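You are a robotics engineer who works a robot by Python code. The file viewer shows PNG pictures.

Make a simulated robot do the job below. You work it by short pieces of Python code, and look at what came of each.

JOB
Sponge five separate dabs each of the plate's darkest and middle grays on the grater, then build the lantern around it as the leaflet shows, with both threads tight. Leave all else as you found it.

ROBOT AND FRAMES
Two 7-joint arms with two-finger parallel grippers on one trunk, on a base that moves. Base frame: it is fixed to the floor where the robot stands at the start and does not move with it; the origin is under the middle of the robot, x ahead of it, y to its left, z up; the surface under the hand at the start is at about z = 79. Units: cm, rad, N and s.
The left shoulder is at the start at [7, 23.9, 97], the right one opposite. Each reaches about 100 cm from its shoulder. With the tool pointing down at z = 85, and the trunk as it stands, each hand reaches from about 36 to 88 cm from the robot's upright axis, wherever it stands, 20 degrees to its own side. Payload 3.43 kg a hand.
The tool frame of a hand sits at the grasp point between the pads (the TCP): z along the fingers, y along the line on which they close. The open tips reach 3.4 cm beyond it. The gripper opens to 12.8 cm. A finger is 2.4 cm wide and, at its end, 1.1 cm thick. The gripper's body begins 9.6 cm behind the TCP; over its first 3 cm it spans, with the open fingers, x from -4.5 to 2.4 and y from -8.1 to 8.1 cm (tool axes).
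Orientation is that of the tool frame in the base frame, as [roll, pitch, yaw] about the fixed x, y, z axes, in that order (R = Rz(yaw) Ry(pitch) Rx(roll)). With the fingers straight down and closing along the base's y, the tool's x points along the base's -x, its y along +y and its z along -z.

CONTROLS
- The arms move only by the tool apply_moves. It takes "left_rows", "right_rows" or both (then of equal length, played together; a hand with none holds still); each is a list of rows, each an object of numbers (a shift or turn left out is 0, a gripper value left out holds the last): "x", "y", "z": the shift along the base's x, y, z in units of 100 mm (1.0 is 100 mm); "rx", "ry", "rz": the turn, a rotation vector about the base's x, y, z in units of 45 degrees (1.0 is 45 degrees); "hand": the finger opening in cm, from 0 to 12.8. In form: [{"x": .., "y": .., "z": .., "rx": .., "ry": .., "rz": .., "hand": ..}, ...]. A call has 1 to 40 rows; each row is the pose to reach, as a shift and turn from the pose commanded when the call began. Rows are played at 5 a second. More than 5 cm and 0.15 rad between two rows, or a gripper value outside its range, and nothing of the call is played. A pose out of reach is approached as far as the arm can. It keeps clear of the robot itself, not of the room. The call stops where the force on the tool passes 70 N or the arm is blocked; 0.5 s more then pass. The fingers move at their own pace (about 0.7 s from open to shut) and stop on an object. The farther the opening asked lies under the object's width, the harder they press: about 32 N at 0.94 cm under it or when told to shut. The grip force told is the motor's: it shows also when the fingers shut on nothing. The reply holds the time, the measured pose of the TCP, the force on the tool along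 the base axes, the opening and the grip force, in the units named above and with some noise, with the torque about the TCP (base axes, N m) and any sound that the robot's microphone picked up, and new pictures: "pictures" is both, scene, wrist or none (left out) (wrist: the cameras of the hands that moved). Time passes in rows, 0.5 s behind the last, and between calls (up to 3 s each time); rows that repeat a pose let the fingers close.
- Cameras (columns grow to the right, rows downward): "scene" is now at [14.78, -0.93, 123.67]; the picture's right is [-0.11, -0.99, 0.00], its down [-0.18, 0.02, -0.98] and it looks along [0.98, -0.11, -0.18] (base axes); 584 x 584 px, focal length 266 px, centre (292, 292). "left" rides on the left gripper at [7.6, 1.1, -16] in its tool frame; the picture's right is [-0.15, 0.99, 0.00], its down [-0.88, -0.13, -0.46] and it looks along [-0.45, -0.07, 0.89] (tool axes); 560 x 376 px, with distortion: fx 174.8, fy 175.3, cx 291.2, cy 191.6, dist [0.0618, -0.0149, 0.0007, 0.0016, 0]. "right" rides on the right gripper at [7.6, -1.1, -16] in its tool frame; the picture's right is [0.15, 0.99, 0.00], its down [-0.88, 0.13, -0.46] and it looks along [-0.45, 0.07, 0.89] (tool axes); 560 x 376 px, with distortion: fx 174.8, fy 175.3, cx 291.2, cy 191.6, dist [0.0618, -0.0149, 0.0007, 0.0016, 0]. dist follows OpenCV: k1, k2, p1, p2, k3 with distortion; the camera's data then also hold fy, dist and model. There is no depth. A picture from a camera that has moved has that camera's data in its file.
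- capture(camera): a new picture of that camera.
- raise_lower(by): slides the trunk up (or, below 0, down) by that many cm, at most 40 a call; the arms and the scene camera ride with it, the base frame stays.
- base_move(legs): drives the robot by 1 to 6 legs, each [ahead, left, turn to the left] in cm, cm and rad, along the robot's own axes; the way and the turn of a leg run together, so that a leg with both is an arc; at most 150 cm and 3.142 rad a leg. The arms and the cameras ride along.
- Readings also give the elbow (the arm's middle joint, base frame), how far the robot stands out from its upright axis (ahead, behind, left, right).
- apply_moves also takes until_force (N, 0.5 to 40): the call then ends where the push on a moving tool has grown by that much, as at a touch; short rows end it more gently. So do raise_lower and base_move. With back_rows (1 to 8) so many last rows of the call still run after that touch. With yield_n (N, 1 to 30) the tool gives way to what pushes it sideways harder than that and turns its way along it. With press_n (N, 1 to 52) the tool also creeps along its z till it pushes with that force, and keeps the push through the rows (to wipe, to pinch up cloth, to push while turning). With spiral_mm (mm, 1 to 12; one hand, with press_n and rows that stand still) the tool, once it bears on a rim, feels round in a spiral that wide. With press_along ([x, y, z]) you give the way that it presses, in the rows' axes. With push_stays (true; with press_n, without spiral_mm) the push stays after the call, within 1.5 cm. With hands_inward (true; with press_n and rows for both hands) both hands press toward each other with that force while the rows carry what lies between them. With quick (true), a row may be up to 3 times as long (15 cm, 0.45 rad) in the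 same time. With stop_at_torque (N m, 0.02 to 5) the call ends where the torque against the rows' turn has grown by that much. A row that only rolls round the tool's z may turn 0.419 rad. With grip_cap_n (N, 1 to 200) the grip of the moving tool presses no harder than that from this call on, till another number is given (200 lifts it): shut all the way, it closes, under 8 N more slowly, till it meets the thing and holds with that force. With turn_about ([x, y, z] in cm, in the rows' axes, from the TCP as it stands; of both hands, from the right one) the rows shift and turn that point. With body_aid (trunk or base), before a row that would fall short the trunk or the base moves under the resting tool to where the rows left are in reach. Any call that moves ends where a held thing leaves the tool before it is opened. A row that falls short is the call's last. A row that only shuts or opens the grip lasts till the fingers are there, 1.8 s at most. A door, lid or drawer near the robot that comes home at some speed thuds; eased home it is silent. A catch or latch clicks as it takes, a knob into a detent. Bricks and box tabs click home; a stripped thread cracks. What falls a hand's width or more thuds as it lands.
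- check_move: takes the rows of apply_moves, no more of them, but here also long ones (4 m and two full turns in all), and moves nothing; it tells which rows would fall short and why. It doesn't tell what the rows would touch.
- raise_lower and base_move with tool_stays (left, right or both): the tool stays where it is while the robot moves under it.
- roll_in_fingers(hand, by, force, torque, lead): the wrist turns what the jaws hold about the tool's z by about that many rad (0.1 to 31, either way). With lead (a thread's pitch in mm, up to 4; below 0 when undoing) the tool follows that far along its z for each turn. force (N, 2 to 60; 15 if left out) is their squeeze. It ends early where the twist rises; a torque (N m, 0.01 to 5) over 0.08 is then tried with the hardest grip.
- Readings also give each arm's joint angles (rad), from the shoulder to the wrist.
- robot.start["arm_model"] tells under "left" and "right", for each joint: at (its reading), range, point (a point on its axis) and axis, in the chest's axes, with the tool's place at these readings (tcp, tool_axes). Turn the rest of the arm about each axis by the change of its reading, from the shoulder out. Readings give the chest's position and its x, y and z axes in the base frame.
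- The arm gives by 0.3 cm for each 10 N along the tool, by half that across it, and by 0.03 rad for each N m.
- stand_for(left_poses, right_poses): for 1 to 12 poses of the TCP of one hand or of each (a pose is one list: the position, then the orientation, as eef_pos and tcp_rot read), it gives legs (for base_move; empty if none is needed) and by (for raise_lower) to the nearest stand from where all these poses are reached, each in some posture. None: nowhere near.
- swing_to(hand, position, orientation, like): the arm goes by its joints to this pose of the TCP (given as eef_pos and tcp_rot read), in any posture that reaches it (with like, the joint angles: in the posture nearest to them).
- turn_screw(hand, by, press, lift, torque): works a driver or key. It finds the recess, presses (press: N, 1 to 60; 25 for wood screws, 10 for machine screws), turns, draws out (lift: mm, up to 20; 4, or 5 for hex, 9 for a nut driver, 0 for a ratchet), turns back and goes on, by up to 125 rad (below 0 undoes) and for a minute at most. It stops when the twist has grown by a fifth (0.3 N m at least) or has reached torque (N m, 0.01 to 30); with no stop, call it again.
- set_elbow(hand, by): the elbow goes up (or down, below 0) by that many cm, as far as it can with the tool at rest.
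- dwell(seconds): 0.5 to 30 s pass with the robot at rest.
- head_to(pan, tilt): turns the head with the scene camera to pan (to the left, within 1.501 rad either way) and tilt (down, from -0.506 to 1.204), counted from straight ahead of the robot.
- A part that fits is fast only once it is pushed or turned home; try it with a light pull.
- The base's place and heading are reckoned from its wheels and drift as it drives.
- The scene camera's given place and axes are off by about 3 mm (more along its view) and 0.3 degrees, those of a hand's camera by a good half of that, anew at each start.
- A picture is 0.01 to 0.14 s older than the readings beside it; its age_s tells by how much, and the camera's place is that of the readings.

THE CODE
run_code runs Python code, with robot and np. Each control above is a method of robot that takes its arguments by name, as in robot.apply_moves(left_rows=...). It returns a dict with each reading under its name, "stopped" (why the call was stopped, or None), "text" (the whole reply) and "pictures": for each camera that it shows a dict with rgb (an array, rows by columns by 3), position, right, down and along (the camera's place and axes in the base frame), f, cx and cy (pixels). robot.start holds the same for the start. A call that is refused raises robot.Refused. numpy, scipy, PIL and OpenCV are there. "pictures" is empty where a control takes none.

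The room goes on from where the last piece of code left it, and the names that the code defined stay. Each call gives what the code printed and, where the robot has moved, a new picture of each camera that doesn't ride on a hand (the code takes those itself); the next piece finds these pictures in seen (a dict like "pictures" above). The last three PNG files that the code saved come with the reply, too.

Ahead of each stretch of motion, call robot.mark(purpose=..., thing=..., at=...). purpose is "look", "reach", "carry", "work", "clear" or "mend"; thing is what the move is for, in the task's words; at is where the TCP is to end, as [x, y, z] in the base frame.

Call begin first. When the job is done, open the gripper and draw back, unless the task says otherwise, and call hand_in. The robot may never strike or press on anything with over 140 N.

Request:
begin()

```text
The code runs in /workdir/runs/start0.
clock: 0.0
left_eef_pos: [64.8, 34.02, 100.36]
left_tcp_rot: [-3.141, -0.001, -3.139]
left_wrist_force: [0.7, 0.7, 0.5]
left_moment: [-0.04, 0.01, -0.03]
left_width: 12.8
left_grip_force: 0.1
left_joint angles: [1.929, 0.731, -1.412, 1.339, 1.754, -2.012, 0.672]
left_elbow: [38.63, 50.27, 109.47]
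right_eef_pos: [50.44, -13.21, 108.94]
right_tcp_rot: [-3.141, -0.002, -3.141]
right_wrist_force: [-0.6, 0.3, 0.3]
right_moment: [0.05, -0.03, 0.03]
right_width: 12.8
right_grip_force: 0.1
right_joint angles: [2.084, 0.503, -1.295, 1.66, -1.028, 2.009, -1.796]
right_elbow: [40.75, -41.86, 116.88]
trunk travel left (down, up): [-45.0, 49.0]
robot x, y, heading: [-0.06, 0.16, -0.0]
stands out: [70.6, 29.9, 58.0, 49.7]
chest position: [0.44, 0.02, 96.91]
chest axes: [[1.0, 0.0, -0.0043], [0.0, 1.0, -0.0006], [0.0043, 0.0006, 1.0]]
head pan, tilt: [-0.108, 0.182]
at 0 s; pictures: scene
```

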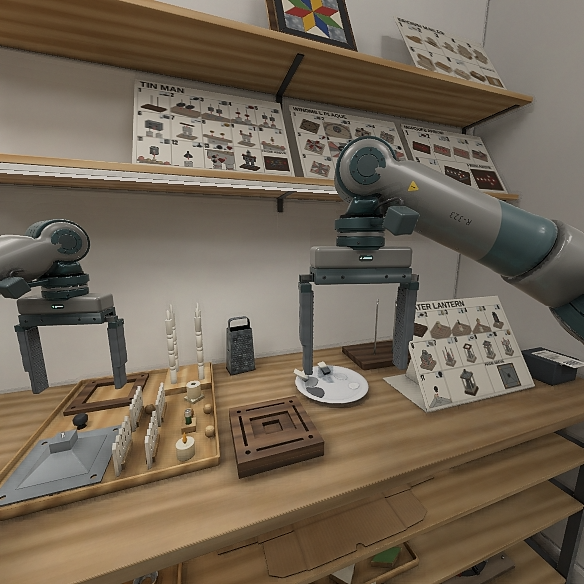

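```python
from PIL import Image
import cv2, json
print(robot.start.keys())
print(robot.start['text'] if 'text' in robot.start else '')
print(json.dumps(robot.start['arm_model'],default=lambda o:o.tolist()))
P={}
for c in ['scene','left','right']:
    r=robot.capture(camera=c)
    p=r['pictures'][c]; P[c]=p
    print(c,{k:v for k,v in p.items() if k!='rgb'})
    im=Image.fromarray(p['rgb']); im=im.resize((im.width*2,im.height*2),Image.LANCZOS); im.save(f'{c}0.png')
```

```text
dict_keys(['stopped', 'text', 'clock', 'left_eef_pos', 'left_tcp_rot', 'left_wrist_force', 'left_moment', 'left_width', 'left_grip_force', 'left_joint angles', 'left_elbow', 'right_eef_pos', 'right_tcp_rot', 'right_wrist_force', 'right_moment', 'right_width', 'right_grip_force', 'right_joint angles', 'right_elbow', 'trunk travel left (down, up)', 'robot x, y, heading', 'stands out', 'chest position', 'chest axes', 'head pan, tilt', 'pictures', 'arm_model'])
clock: 0.0
left_eef_pos: [64.8, 34.02, 100.36]
left_tcp_rot: [-3.141, -0.001, -3.139]
left_wrist_force: [0.7, 0.7, 0.5]
left_moment: [-0.04, 0.01, -0.03]
left_width: 12.8
left_grip_force: 0.1
left_joint angles: [1.929, 0.731, -1.412, 1.339, 1.754, -2.012, 0.672]
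left_elbow: [38.63, 50.27, 109.47]
right_eef_pos: [50.44, -13.21, 108.94]
right_tcp_rot: [-3.141, -0.002, -3.141]
right_wrist_force: [-0.6, 0.3, 0.3]
right_moment: [0.05, -0.03, 0.03]
right_width: 12.8
right_grip_force: 0.1
right_joint angles: [2.084, 0.503, -1.295, 1.66, -1.028, 2.009, -1.796]
right_elbow: [40.75, -41.86, 116.88]
trunk travel left (down, up): [-45.0, 49.0]
robot x, y, heading: [-0.06, 0.16, -0.0]
stands out: [70.6, 29.9, 58.0, 49.7]
chest position: [0.44, 0.02, 96.91]
chest axes: [[1.0, 0.0, -0.0043], [0.0, 1.0, -0.0006], [0.0043, 0.0006, 1.0]]
head pan, tilt: [-0.108, 0.182]
{"left": {"at": [1.92859, 0.73094, -1.4118, 1.33867, 1.75388, -2.01167, 0.67143], "range": [[-1.15192, 2.96706], [-0.40143, 2.56563], [-2.56563, 2.56563], [0.03491, 2.51327], [-2.86234, 2.86234], [-2.00713, 2.00713], [-3.00197, 3.00197]], "point": [[6.59, 16.27, 0.07], [6.59, 23.88, 0.08], [15.53, 32.46, 3.47], [38.24, 50.08, 12.64], [47.63, 46.7, 17.84], [63.78, 33.83, 27.72], [63.82, 33.83, 22.22]], "axis": [[0.0, -1.0, -0.0006], [-0.3541, -0.0006, 0.9352], [-0.6963, -0.6675, -0.2641], [0.4486, -0.1174, -0.886], [-0.7055, 0.5621, -0.4316], [-0.6212, -0.7836, -0.0051], [-0.0074, -0.0007, 1.0]], "slides": [false, false, false, false, false, false, false], "tcp": [63.96, 33.85, 4.12], "tool_axes": [[-1.0, -0.001, -0.0074], [-0.0011, 1.0, 0.0007], [0.0074, 0.0007, -1.0]]}, "right": {"at": [2.08392, 0.50265, -1.29451, 1.65963, -1.0287, 2.00922, -1.79629], "range": [[-1.15192, 2.96706], [-0.40143, 2.56563], [-2.56563, 2.56563], [0.03491, 2.51327], [-2.86234, 2.86234], [-2.00713, 2.00713], [-3.00197, 3.00197]], "point": [[6.59, -16.39, 0.05], [6.59, -24.0, 0.05], [16.37, -30.2, 5.62], [40.09, -41.9, 20.13], [44.79, -33.72, 26.27], [49.35, -13.53, 36.03], [49.39, -13.53, 30.53]], "axis":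 [[0.0, -1.0, -0.0006], [0.4946, 0.0005, -0.8691], [0.7616, -0.482, 0.4331], [-0.59, -0.2394, 0.771], [0.1994, 0.8822, 0.4265], [-0.9746, 0.2237, -0.0072], [0.0075, 0.0006, -1.0]], "slides": [false, false, false, false, false, false, false], "tcp": [49.53, -13.52, 12.43], "tool_axes": [[-1.0, 0.0001, -0.0075], [0.0001, 1.0, 0.0006], [0.0075, 0.0006, -1.0]]}}
scene {'position': array([ 14.78,  -0.93, 123.67]), 'right': array([-0.1079, -0.9942,  0.0011]), 'down': array([-0.1831,  0.0188, -0.9829]), 'along': array([ 0.9772, -0.1062, -0.1841]), 'f': 265.6, 'cx': 292.0, 'cy': 292.0, 'age_s': 0.04}
left {'position': array([ 57.28,  34.97, 116.27]), 'right': array([ 0.1448,  0.9895, -0.0011]), 'down': array([ 0.8815, -0.1285,  0.4543]), 'along': array([ 0.4494, -0.0667, -0.8908]), 'f': 174.8, 'cx': 291.2, 'cy': 191.6, 'fy': 175.3, 'dist': array([ 0.0618, -0.0149,  0.0007,  0.0016,  0.    ]), 'model': 'radial', 'age_s': 0.037}
right {'position': array([ 42.94, -14.47, 124.95]), 'right': array([-1.451e-01,  9.894e-01, -4.000e-04]), 'down': array([0.8813, 0.1294, 0.4546]), 'along': array([ 0.4498,  0.0656, -0.8907]), 'f': 174.8, 'cx': 291.2, 'cy': 191.6, 'fy': 175.3, 'dist': array([ 0.0618, -0.0149,  0.0007,  0.0016,  0.    ]), 'model': 'radial', 'age_s': 0.041}
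at 0 s; pictures: scene0.png, left0.png, right0.png
```

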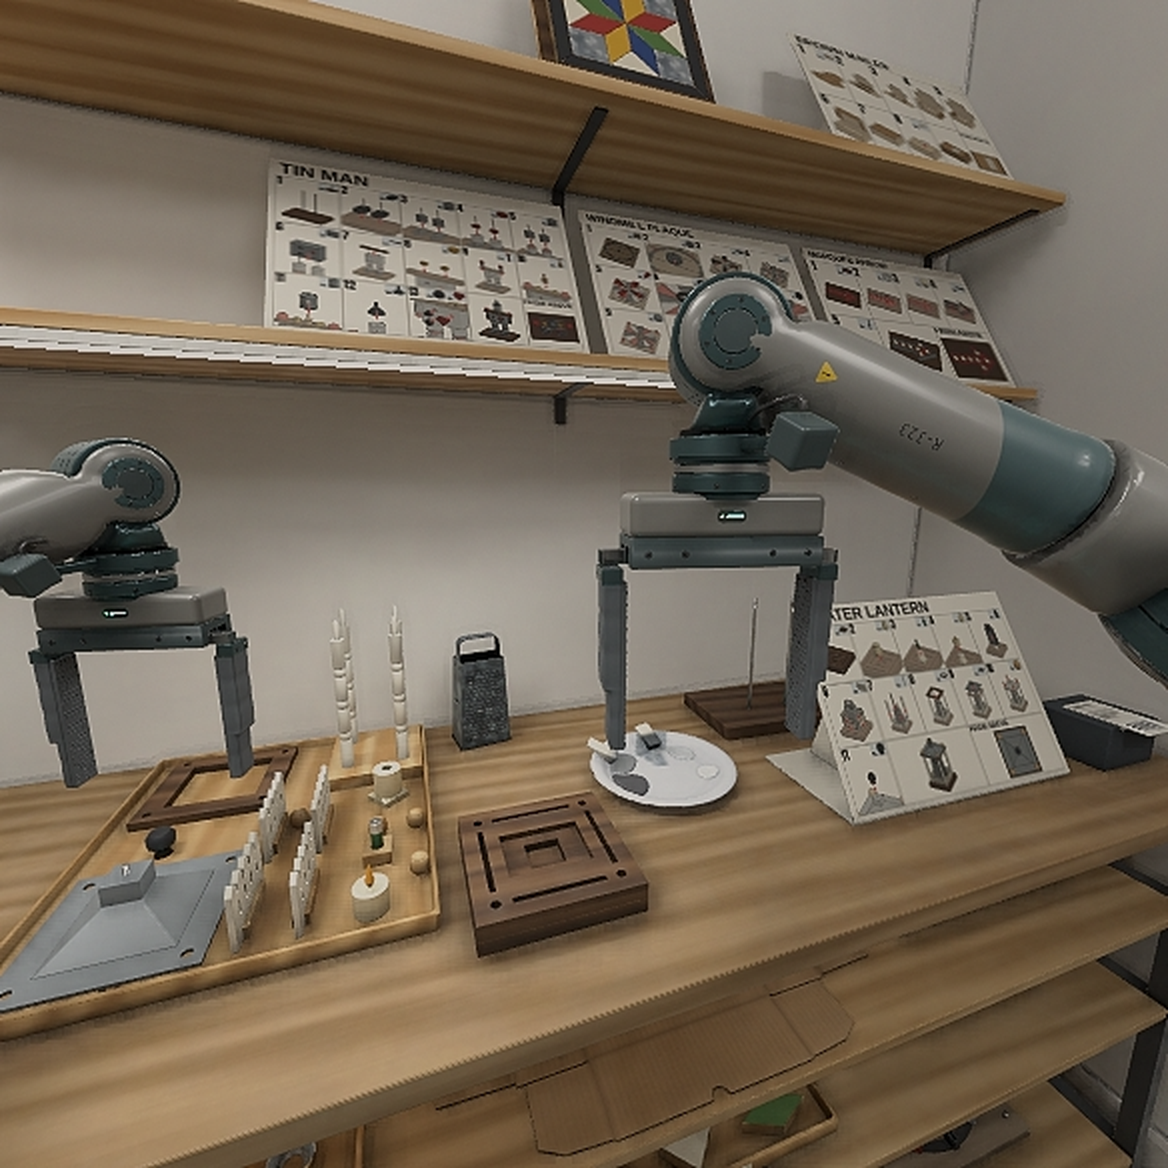

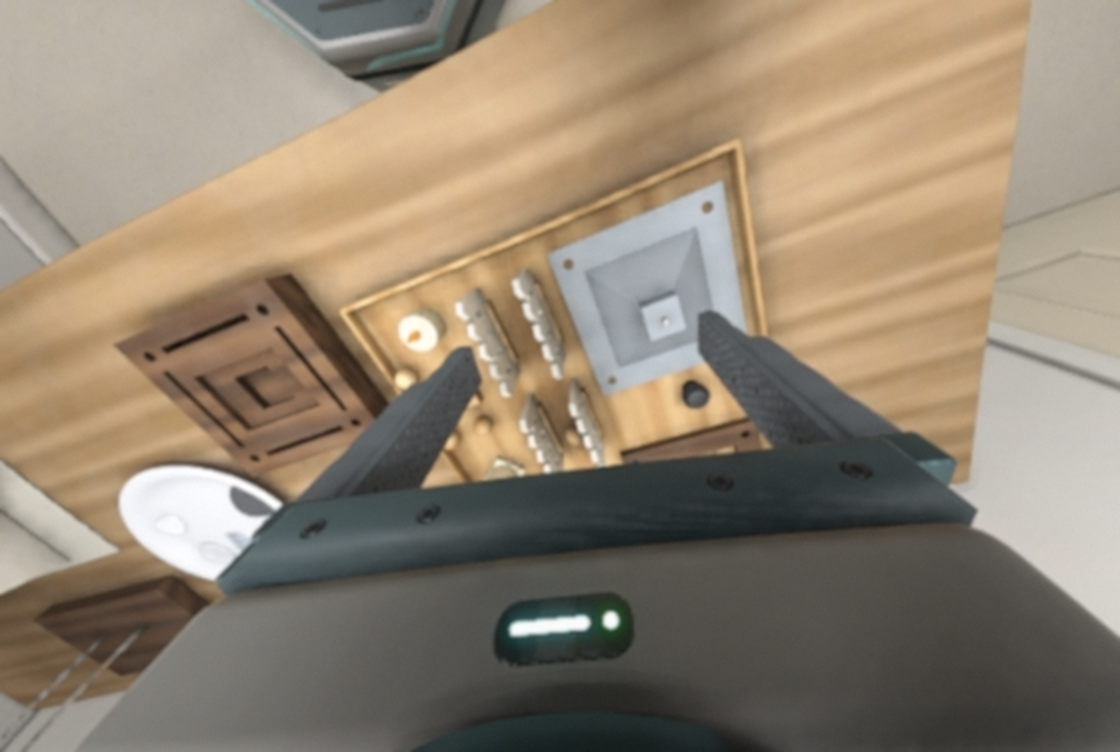

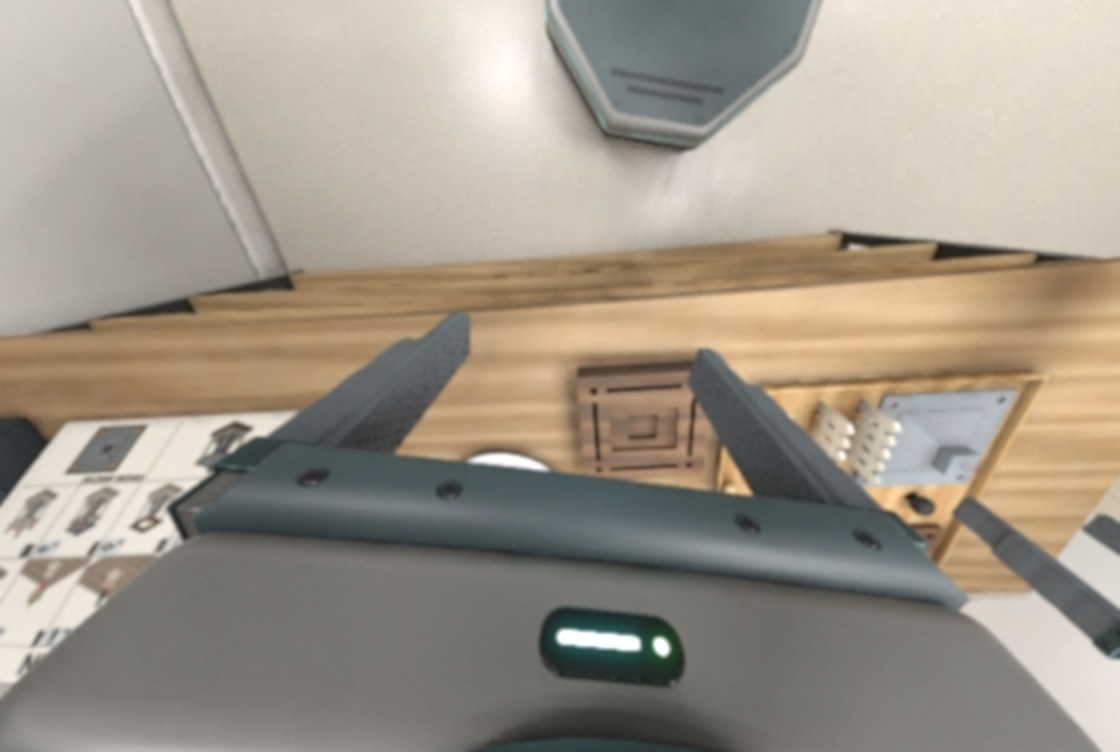

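```python
def avg(cam,n=8):
    ps=[robot.capture(camera=cam)['pictures'][cam] for _ in range(n)]
    p=dict(ps[-1]); p['rgb']=np.mean([q['rgb'].astype(np.float32) for q in ps],0)
    for k in ['position','right','down','along']:
        p[k]=np.mean([q[k] for q in ps],0)
    return p
def crop(p,x0,y0,x1,y1,s,name,grid=0,gain=1.0,gamma=1.0):
    a=np.clip(255*(np.clip(p['rgb'].astype(np.float32)/255*gain,0,1))**gamma,0,255).astype(np.uint8)
    im=Image.fromarray(a).crop((x0,y0,x1,y1)).resize((int((x1-x0)*s),int((y1-y0)*s)),Image.LANCZOS)
    if grid:
        from PIL import ImageDraw
        d=ImageDraw.Draw(im)
        for x in range((x0//grid+1)*grid,x1,grid):
            X=(x-x0+0.5)*s; d.line([(X,0),(X,8)],fill=(255,0,0)); d.text((X+2,8),str(x),fill=(255,0,0))
        for y in range((y0//grid+1)*grid,y1,grid):
            Y=(y-y0+0.5)*s; d.line([(0,Y),(8,Y)],fill=(255,0,0)); d.text((10,Y-5),str(y),fill=(255,0,0))
    im.save(name)
S0=avg('scene')
crop(S0,395,285,545,420,8,'a.png')
crop(S0,0,290,230,520,5,'b.png',grid=20)
crop(S0,210,290,400,490,6,'c.png',grid=20)
```

```text
at 0 s; pictures: a.png, b.png, c.png
```

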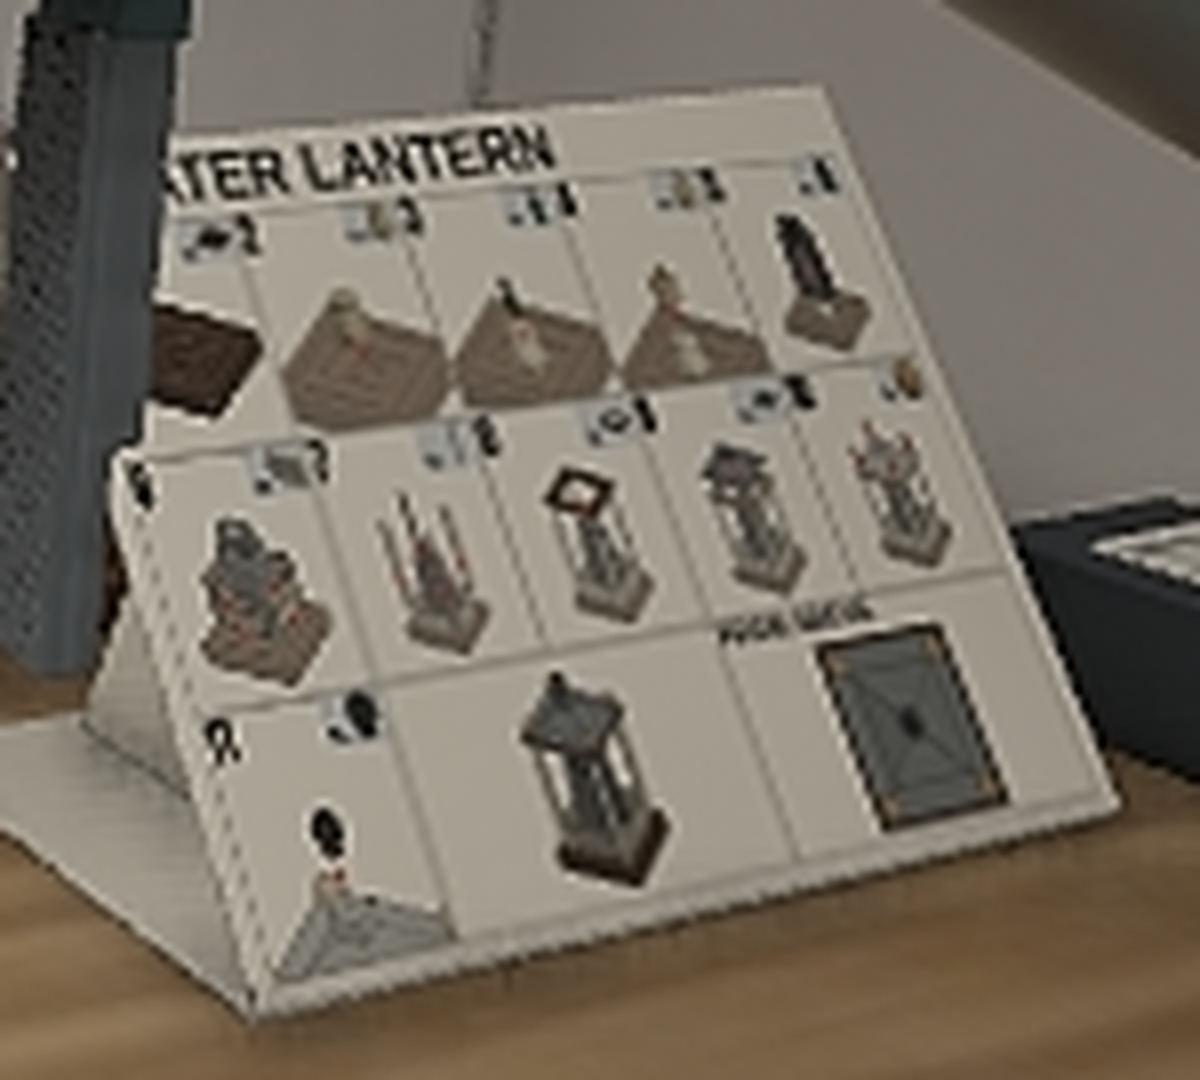

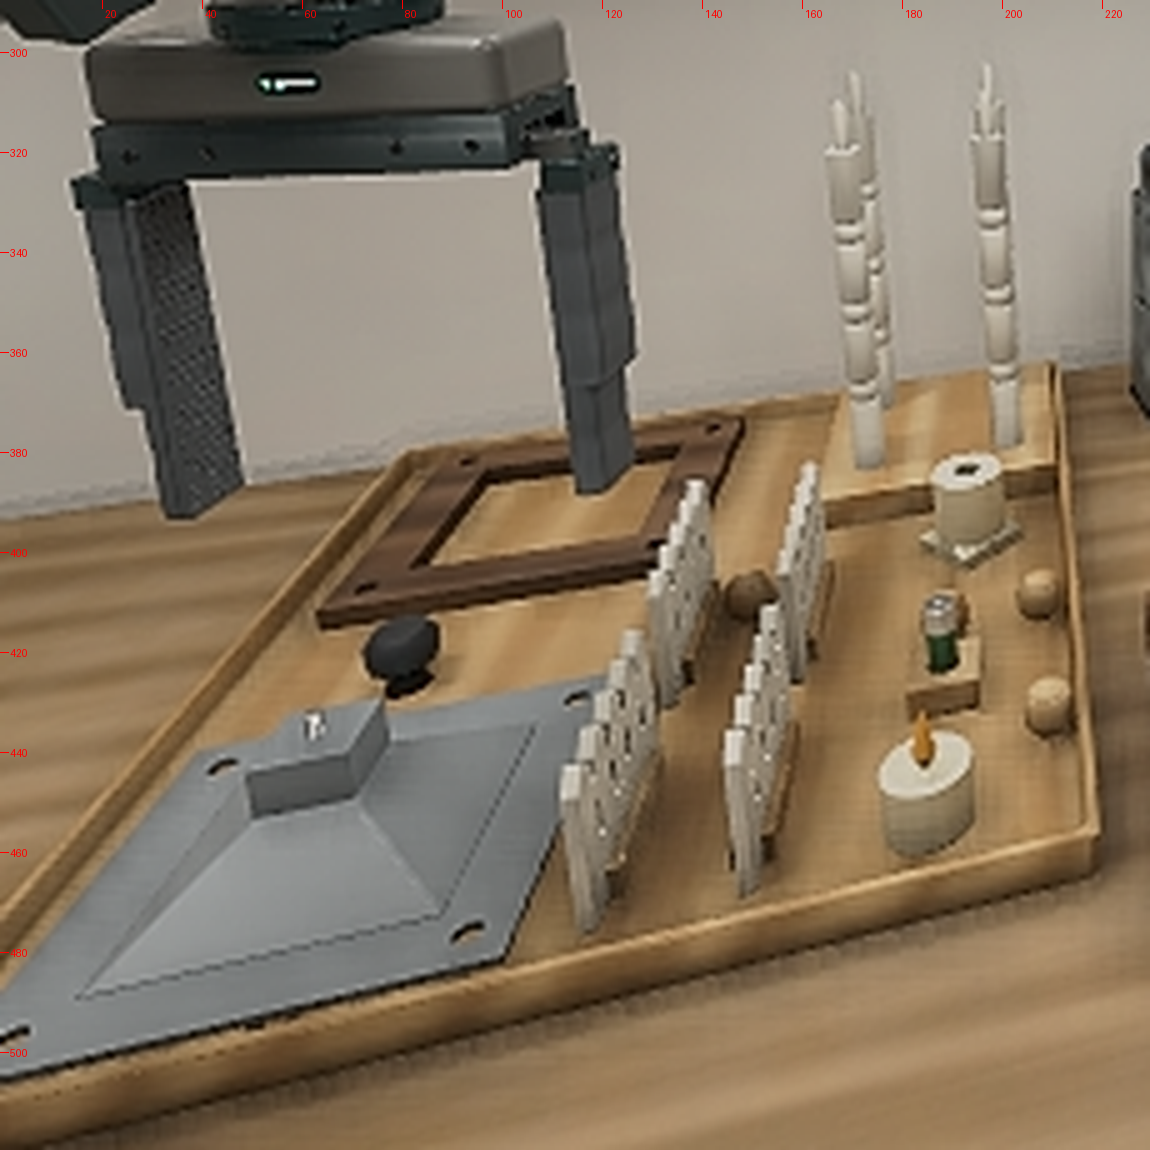

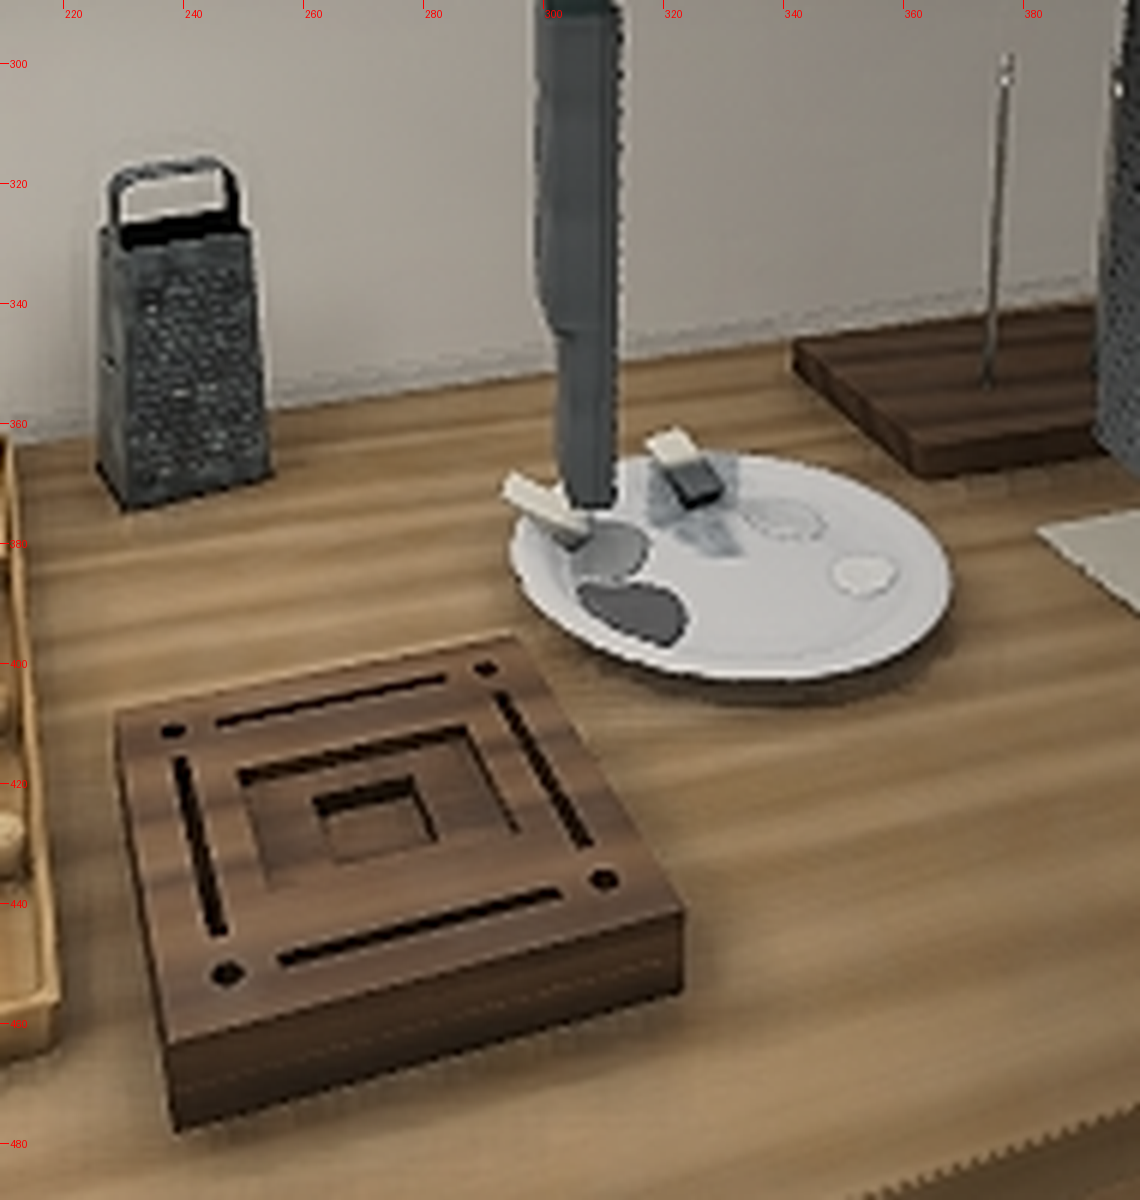

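```python
from scipy.spatial.transform import Rotation as Rot
from PIL import ImageDraw
np.set_printoptions(precision=3,suppress=True,linewidth=160)
def camR(p):
    R=np.array([p['right'],p['down'],p['along']]).T
    u,s,vt=np.linalg.svd(R); return u@vt
def Kd(p):
    K=np.array([[p['f'],0,p['cx']],[0,p.get('fy',p['f']),p['cy']],[0,0,1.]])
    d=np.array(p.get('dist',np.zeros(5)),float); return K,d
def ray(p,u,v):
    K,d=Kd(p)
    xy=cv2.undistortPointsIter(np.array([[[u,v]]],float),K,d,None,None,(cv2.TERM_CRITERIA_COUNT,40,0))[0,0]
    r=camR(p)@np.array([xy[0],xy[1],1.]); return r/np.linalg.norm(r)
def hit(p,u,v,z):
    r=ray(p,u,v); o=np.array(p['position']); return o+r*(z-o[2])/r[2]
def proj(p,X):
    X=np.asarray(X,float); sh=X.shape[:-1]
    c=(X.reshape(-1,3)-np.array(p['position']))@camR(p)
    K,d=Kd(p); x=c[:,0]/c[:,2]; y=c[:,1]/c[:,2]; r2=x*x+y*y
    k=1+d[0]*r2+d[1]*r2*r2
    xd=x*k+2*d[2]*x*y+d[3]*(r2+2*x*x); yd=y*k+d[2]*(r2+2*y*y)+2*d[3]*x*y
    uv=np.stack([K[0,0]*xd+K[0,2],K[1,1]*yd+K[1,2]],-1)
    bad=(c[:,2]<=0)|((r2>4.5)&(d[0]!=0)); uv[bad]=-1e4
    return uv.reshape(*sh,2)
def tri(*obs):
    A=np.zeros((3,3)); b=np.zeros(3)
    for p,u,v in obs:
        r=ray(p,u,v); M=np.eye(3)-np.outer(r,r); A+=M; b+=M@np.array(p['position'])
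    X=np.linalg.solve(A,b)
    return X,[np.round(proj(p,X)-[u,v],1) for p,u,v in obs]
def ortho(p,z,x0,x1,y0,y1,s,name=None,grid=5,gain=1.0,gamma=1.0):
    # up = +x, left = +y
    xs=x1-(np.arange(int((x1-x0)*s))+.5)/s; ys=y1-(np.arange(int((y1-y0)*s))+.5)/s
    X,Y=np.meshgrid(xs,ys,indexing='ij')
    uv=proj(p,np.stack([X,Y,np.full_like(X,z)],-1)).astype(np.float32)
    a=cv2.remap(p['rgb'].astype(np.float32),uv[...,0],uv[...,1],cv2.INTER_CUBIC)
    a=np.clip(255*np.clip(a/255*gain,0,1)**gamma,0,255).astype(np.uint8)
    im=Image.fromarray(a)
    if grid:
        d=ImageDraw.Draw(im)
        for x in np.arange(np.ceil(x0/grid)*grid,x1,grid):
            d.text((2,(x1-x)*s-5),f'{x:g}',fill=(255,0,0))
            for y in np.arange(np.ceil(y0/grid)*grid,y1,grid):
                U=(y1-y)*s; V=(x1-x)*s; d.line([(U-3,V),(U+3,V)],fill=(255,0,0)); d.line([(U,V-3),(U,V+3)],fill=(255,0,0))
        for y in np.arange(np.ceil(y0/grid)*grid,y1,grid):
            d.text(((y1-y)*s-6,2),f'{y:g}',fill=(255,0,0))
    if name: im.save(name)
    return im
L0=avg('left'); R0=avg('right')
ortho(S0,79,30,125,-85,75,8,'a.png',grid=10)
ortho(L0,79,30,125,-40,80,8,'b.png',grid=10)
print(tri((S0,238,464),(L0,146,138)), tri((S0,323.5,441),(L0,58.5,173)))
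```

```text
(array([60.302,  5.218, 80.358]), [array([-2.8,  4.1]), array([-2.9,  3.2])]) (array([ 63.825, -13.08 ,  81.786]), [array([-0. ,  0.1]), array([-0.1,  0.1])])
at 0 s; pictures: a.png, b.png
```

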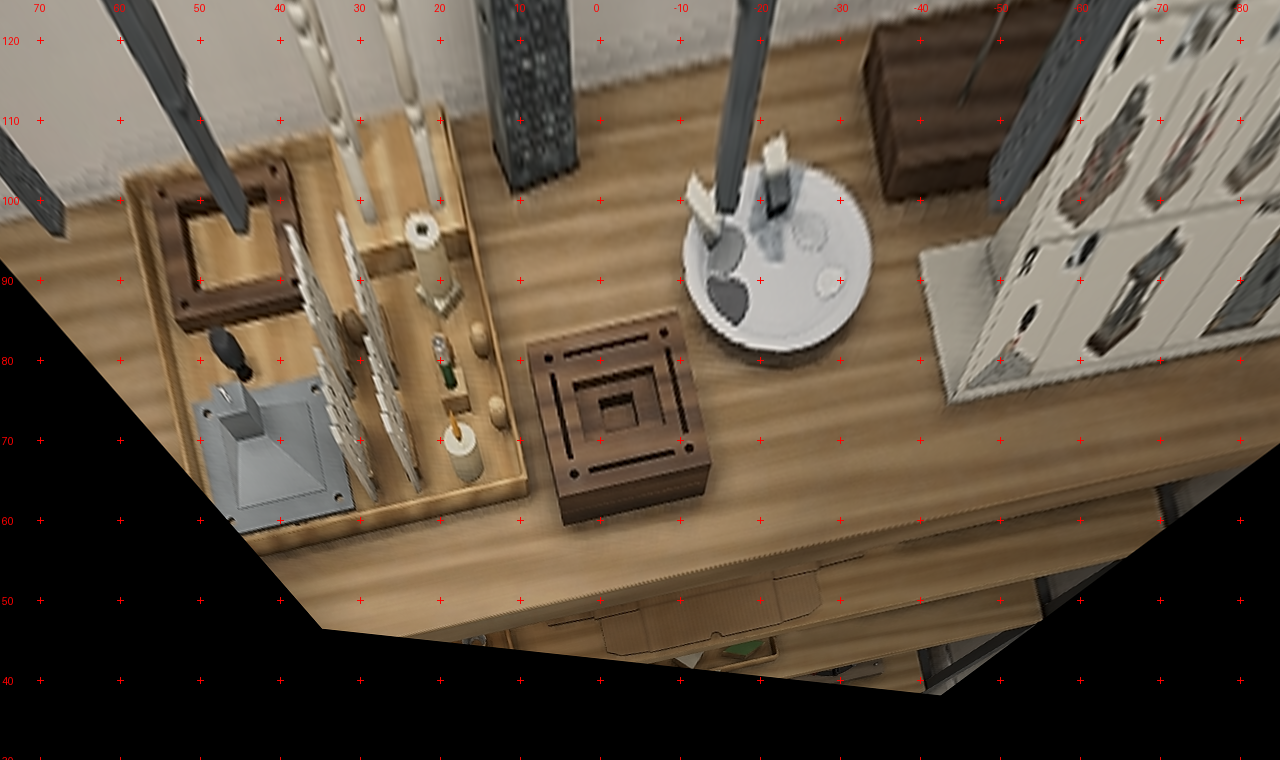

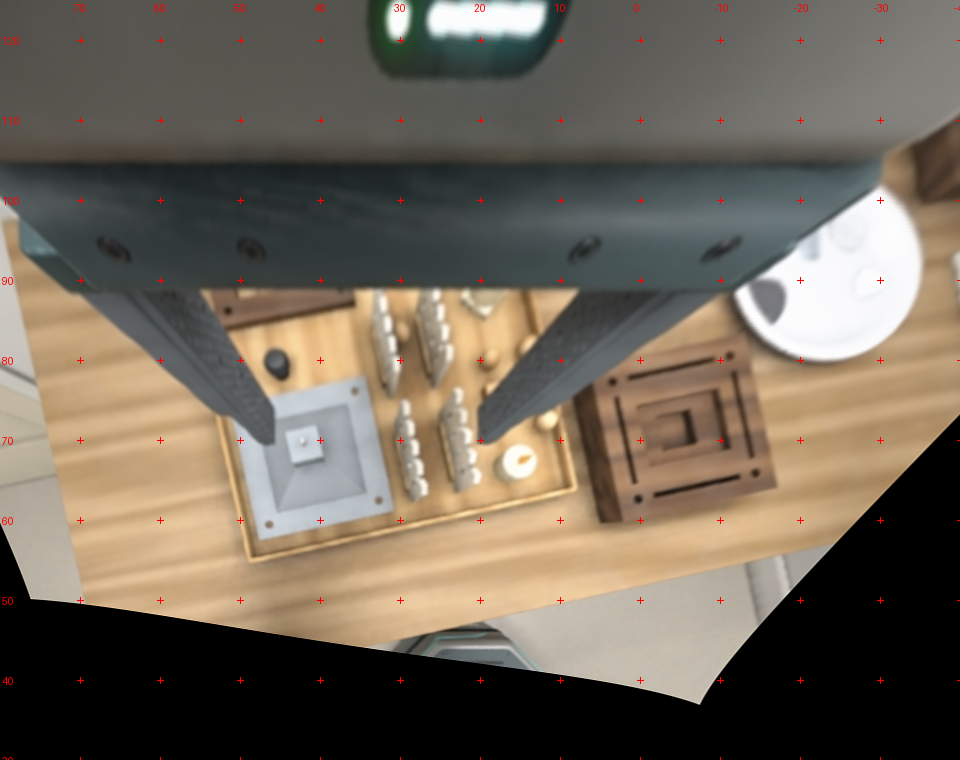

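```python
crop(R0,250,0,430,170,6,'a.png',grid=10)
crop(L0,110,0,290,100,6,'b.png',grid=10)
for uv in [(305,67.5),(345,74)]:
    for z in [0,10,20,30]: print(uv,z,hit(R0,*uv,z))
for uv in [(175,38),(227,26)]:
    for z in [0,10,20,30]: print(uv,z,hit(L0,*uv,z))
# table edge
for p,pts in [(S0,[(130,565),(300,513),(583,417)]),(L0,[(10,143),(150,64),(270,3)])]:
    for uv in pts: print(hit(p,*uv,79))
```

```text
(305, 67.5) 0 [25.327 -9.112  0.   ]
(305, 67.5) 10 [26.736 -9.541 10.   ]
(305, 67.5) 20 [28.146 -9.97  20.   ]
(305, 67.5) 30 [ 29.556 -10.399  30.   ]
(345, 74) 0 [25.166 14.626  0.   ]
(345, 74) 10 [26.588 12.297 10.   ]
(345, 74) 20 [28.011  9.969 20.   ]
(345, 74) 30 [29.433  7.64  30.   ]
(175, 38) 0 [ 22.401 -18.925   0.   ]
(175, 38) 10 [ 25.401 -14.29   10.   ]
(175, 38) 20 [28.401 -9.654 20.   ]
(175, 38) 30 [31.4   -5.019 30.   ]
(227, 26) 0 [21.483  8.171  0.   ]
(227, 26) 10 [24.562 10.476 10.   ]
(227, 26) 20 [27.64 12.78 20.  ]
(227, 26) 30 [30.719 15.085 30.   ]
[46.729 18.488 79.   ]
[51.408 -6.304 79.   ]
[ 68.261 -83.05   79.   ]
[ 57.133 -21.982  79.   ]
[48.732 12.019 79.   ]
[44.274 33.575 79.   ]
at 0 s; pictures: a.png, b.png
```

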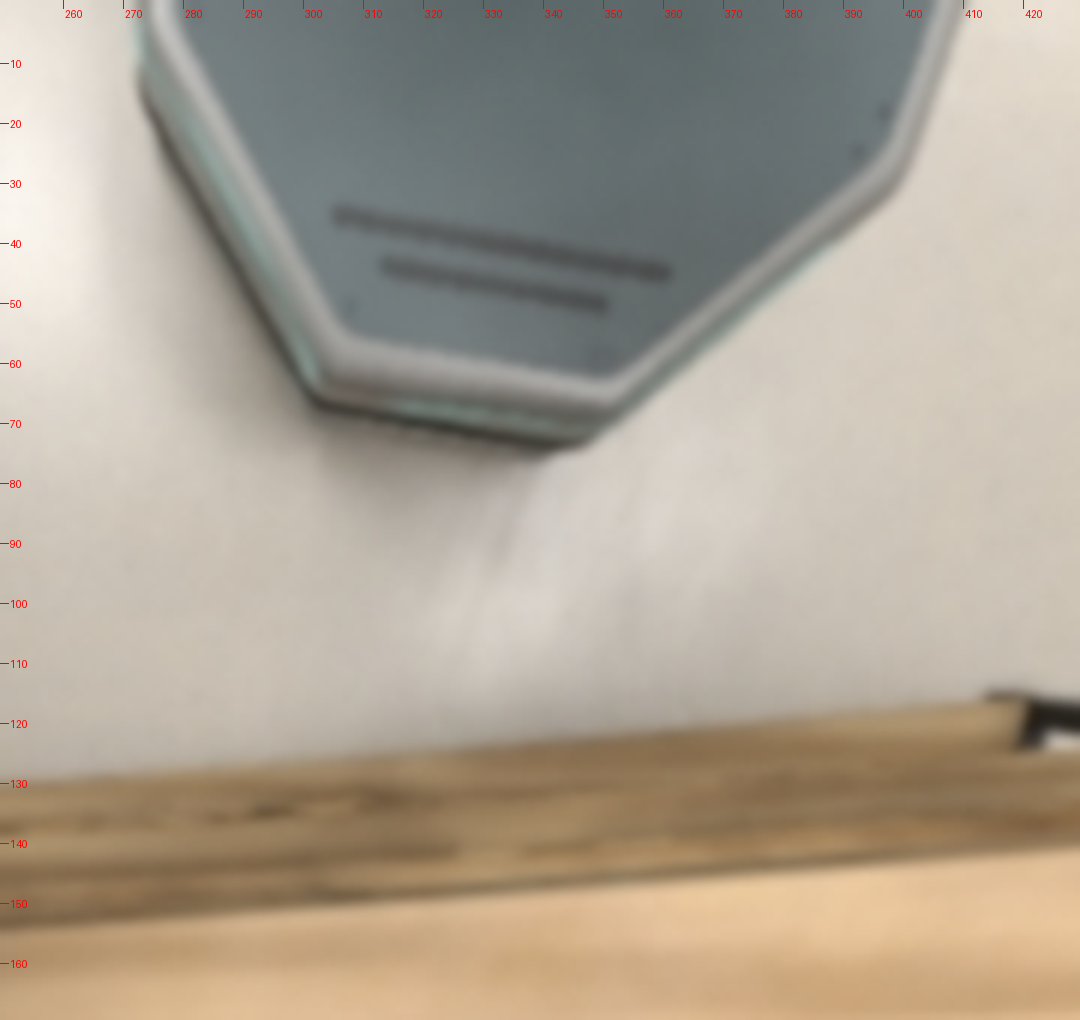

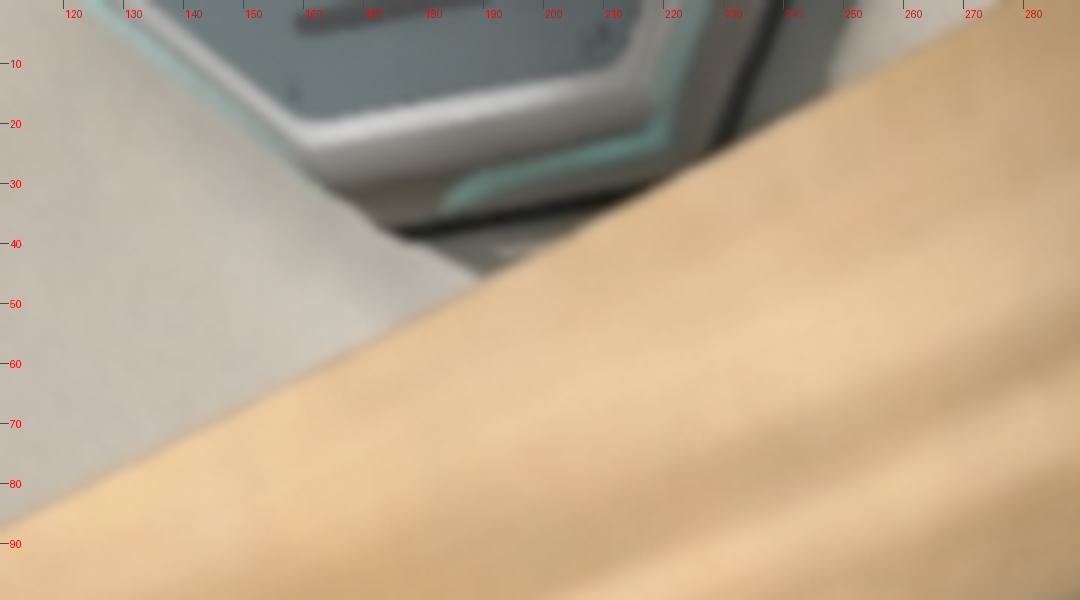

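```python
TH=0.215
def uv(X): 
    c,s=np.cos(TH),np.sin(TH); return np.array([X[0]*c+X[1]*s,-X[0]*s+X[1]*c,X[2]])
def hitplane(p,u,v,n,d):
    r=ray(p,u,v); o=np.array(p['position']); n=np.array(n,float); return o+r*(d-o@n)/(r@n)
eu=np.array([np.cos(TH),np.sin(TH),0]); ev=np.array([-np.sin(TH),np.cos(TH),0])
bl=hit(S0,427,412,79); br=hit(S0,535,385.5,79); print(uv(bl),uv(br))
e=(bl-br)/np.linalg.norm(bl-br)
tr=hitplane(S0,498,296,e,br@e); print('leaflet top',uv(tr))
print('wall',uv(hit(S0,270,357,79)))
w=uv(hit(S0,270,357,79))[0]
s=hitplane(S0,281,197,eu,w); print('shelf at wall',uv(s)); print('shelf front',uv(hit(S0,281,182,s[2])))
g=hit(S0,230.5,374,79); print('grater',uv(g),uv(hit(S0,255,368.5,79)),uv(hit(S0,225.5,367.5,79)), uv(hitplane(S0,238,316,eu,uv(g)[0]+3)))
g=hit(S0,173,382,82); print('post',uv(g),uv(hitplane(S0,167,309,eu,uv(g)[0])))
print('rod',uv(hit(S0,374,354,81)),uv(hitplane(S0,377,298,eu,uv(hit(S0,374,354,81))[0])))
```

```text
[ 63.466 -58.745  79.   ] [  63.205 -101.964   79.   ]
leaflet top [  78.185 -102.054  105.133]
wall [110.53  -27.164  79.   ]
shelf at wall [110.53  -32.109 139.67 ]
shelf front [ 87.265 -25.358 139.67 ]
grater [101.378 -10.926  79.   ] [102.738 -19.701  79.   ] [106.882  -9.697  79.   ] [104.378 -14.564  98.569]
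post [95.949  6.57  82.   ] [ 95.949   6.452 104.774]
rod [ 96.15  -65.158  81.   ] [ 96.15  -64.958 103.26 ]
at 0 s; pictures: none, as the robot has not moved
```

```python
robot.mark(purpose="reach",thing="sponge and grater",at=[82.5,9.5,100.4])
r=robot.base_move(legs=[[22.4,-39.8,0.215]])
print(r['text'])
r=robot.head_to(pan=-0.25,tilt=0.45)
print(r['text'])
S1=avg('scene')
```

```text
clock: 3.1
left_eef_pos: [82.77, 9.76, 100.35]
left_tcp_rot: [-3.14, -0.001, -2.927]
left_wrist_force: [0.1, -0.1, -0.1]
left_moment: [0.0, 0.0, -0.01]
left_width: 12.8
left_grip_force: 0.0
left_joint angles: [1.929, 0.73, -1.412, 1.337, 1.754, -2.012, 0.672]
left_elbow: [53.89, 19.96, 109.21]
right_eef_pos: [78.65, -39.44, 108.9]
right_tcp_rot: [-3.14, -0.002, -2.93]
right_wrist_force: [-0.3, 0.1, -0.3]
right_moment: [0.03, -0.01, 0.04]
right_width: 12.8
right_grip_force: 0.0
right_joint angles: [2.084, 0.503, -1.295, 1.658, -1.028, 2.011, -1.798]
right_elbow: [75.23, -69.26, 116.86]
trunk travel left (down, up): [-45.0, 49.0]
robot x, y, heading: [26.34, -37.08, 0.211]
stands out: [70.7, 29.9, 57.9, 49.7]
chest position: [26.99, -36.87, 97.01]
chest axes: [[0.9778, 0.2094, -0.0045], [-0.2094, 0.9778, -0.0003], [0.0043, 0.0013, 1.0]]
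head pan, tilt: [-0.108, 0.182]
clock: 4.3
left_eef_pos: [82.73, 9.78, 100.36]
left_tcp_rot: [-3.14, -0.001, -2.927]
left_wrist_force: [0.8, 0.0, 0.2]
left_moment: [0.02, -0.02, 0.01]
left_width: 12.8
left_grip_force: 0.0
left_joint angles: [1.929, 0.731, -1.412, 1.337, 1.754, -2.012, 0.672]
left_elbow: [53.89, 19.96, 109.21]
right_eef_pos: [78.61, -39.41, 108.92]
right_tcp_rot: [-3.14, -0.002, -2.93]
right_wrist_force: [0.3, 0.1, -0.4]
right_moment: [-0.03, -0.02, -0.01]
right_width: 12.8
right_grip_force: 0.0
right_joint angles: [2.084, 0.503, -1.295, 1.658, -1.028, 2.011, -1.798]
right_elbow: [75.23, -69.26, 116.86]
trunk travel left (down, up): [-45.0, 49.0]
robot x, y, heading: [26.34, -37.08, 0.211]
stands out: [70.7, 29.9, 58.0, 49.6]
chest position: [26.96, -36.86, 97.01]
chest axes: [[0.9778, 0.2096, -0.0043], [-0.2096, 0.9778, -0.0006], [0.004, 0.0015, 1.0]]
head pan, tilt: [-0.248, 0.45]
at 4 s; pictures: scene
```

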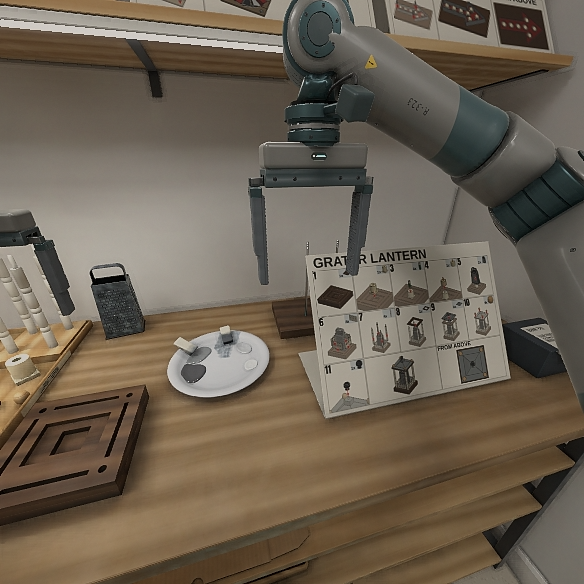

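```python
def rect(p,quad,W,H,name,sub=None,gain=1.3):
    M=cv2.getPerspectiveTransform(np.float32([[0,0],[W,0],[W,H],[0,H]]),np.float32(quad))
    a=cv2.warpPerspective(p['rgb'].astype(np.float32),M,(W,H),flags=cv2.INTER_LANCZOS4|cv2.WARP_INVERSE_MAP)
    im=Image.fromarray(np.clip(a*gain,0,255).astype(np.uint8))
    if sub: im=im.crop(sub)
    im.save(name)
rect(S1,[(305,254),(487,241),(511,378),(326,418)],1600,1120,'a.png')
crop(S1,150,300,290,410,8,'b.png',grid=10)
crop(S1,70,250,170,350,10,'c.png',grid=10,gain=1.5)
```

```text
at 4 s; pictures: a.png, b.png, c.png
```

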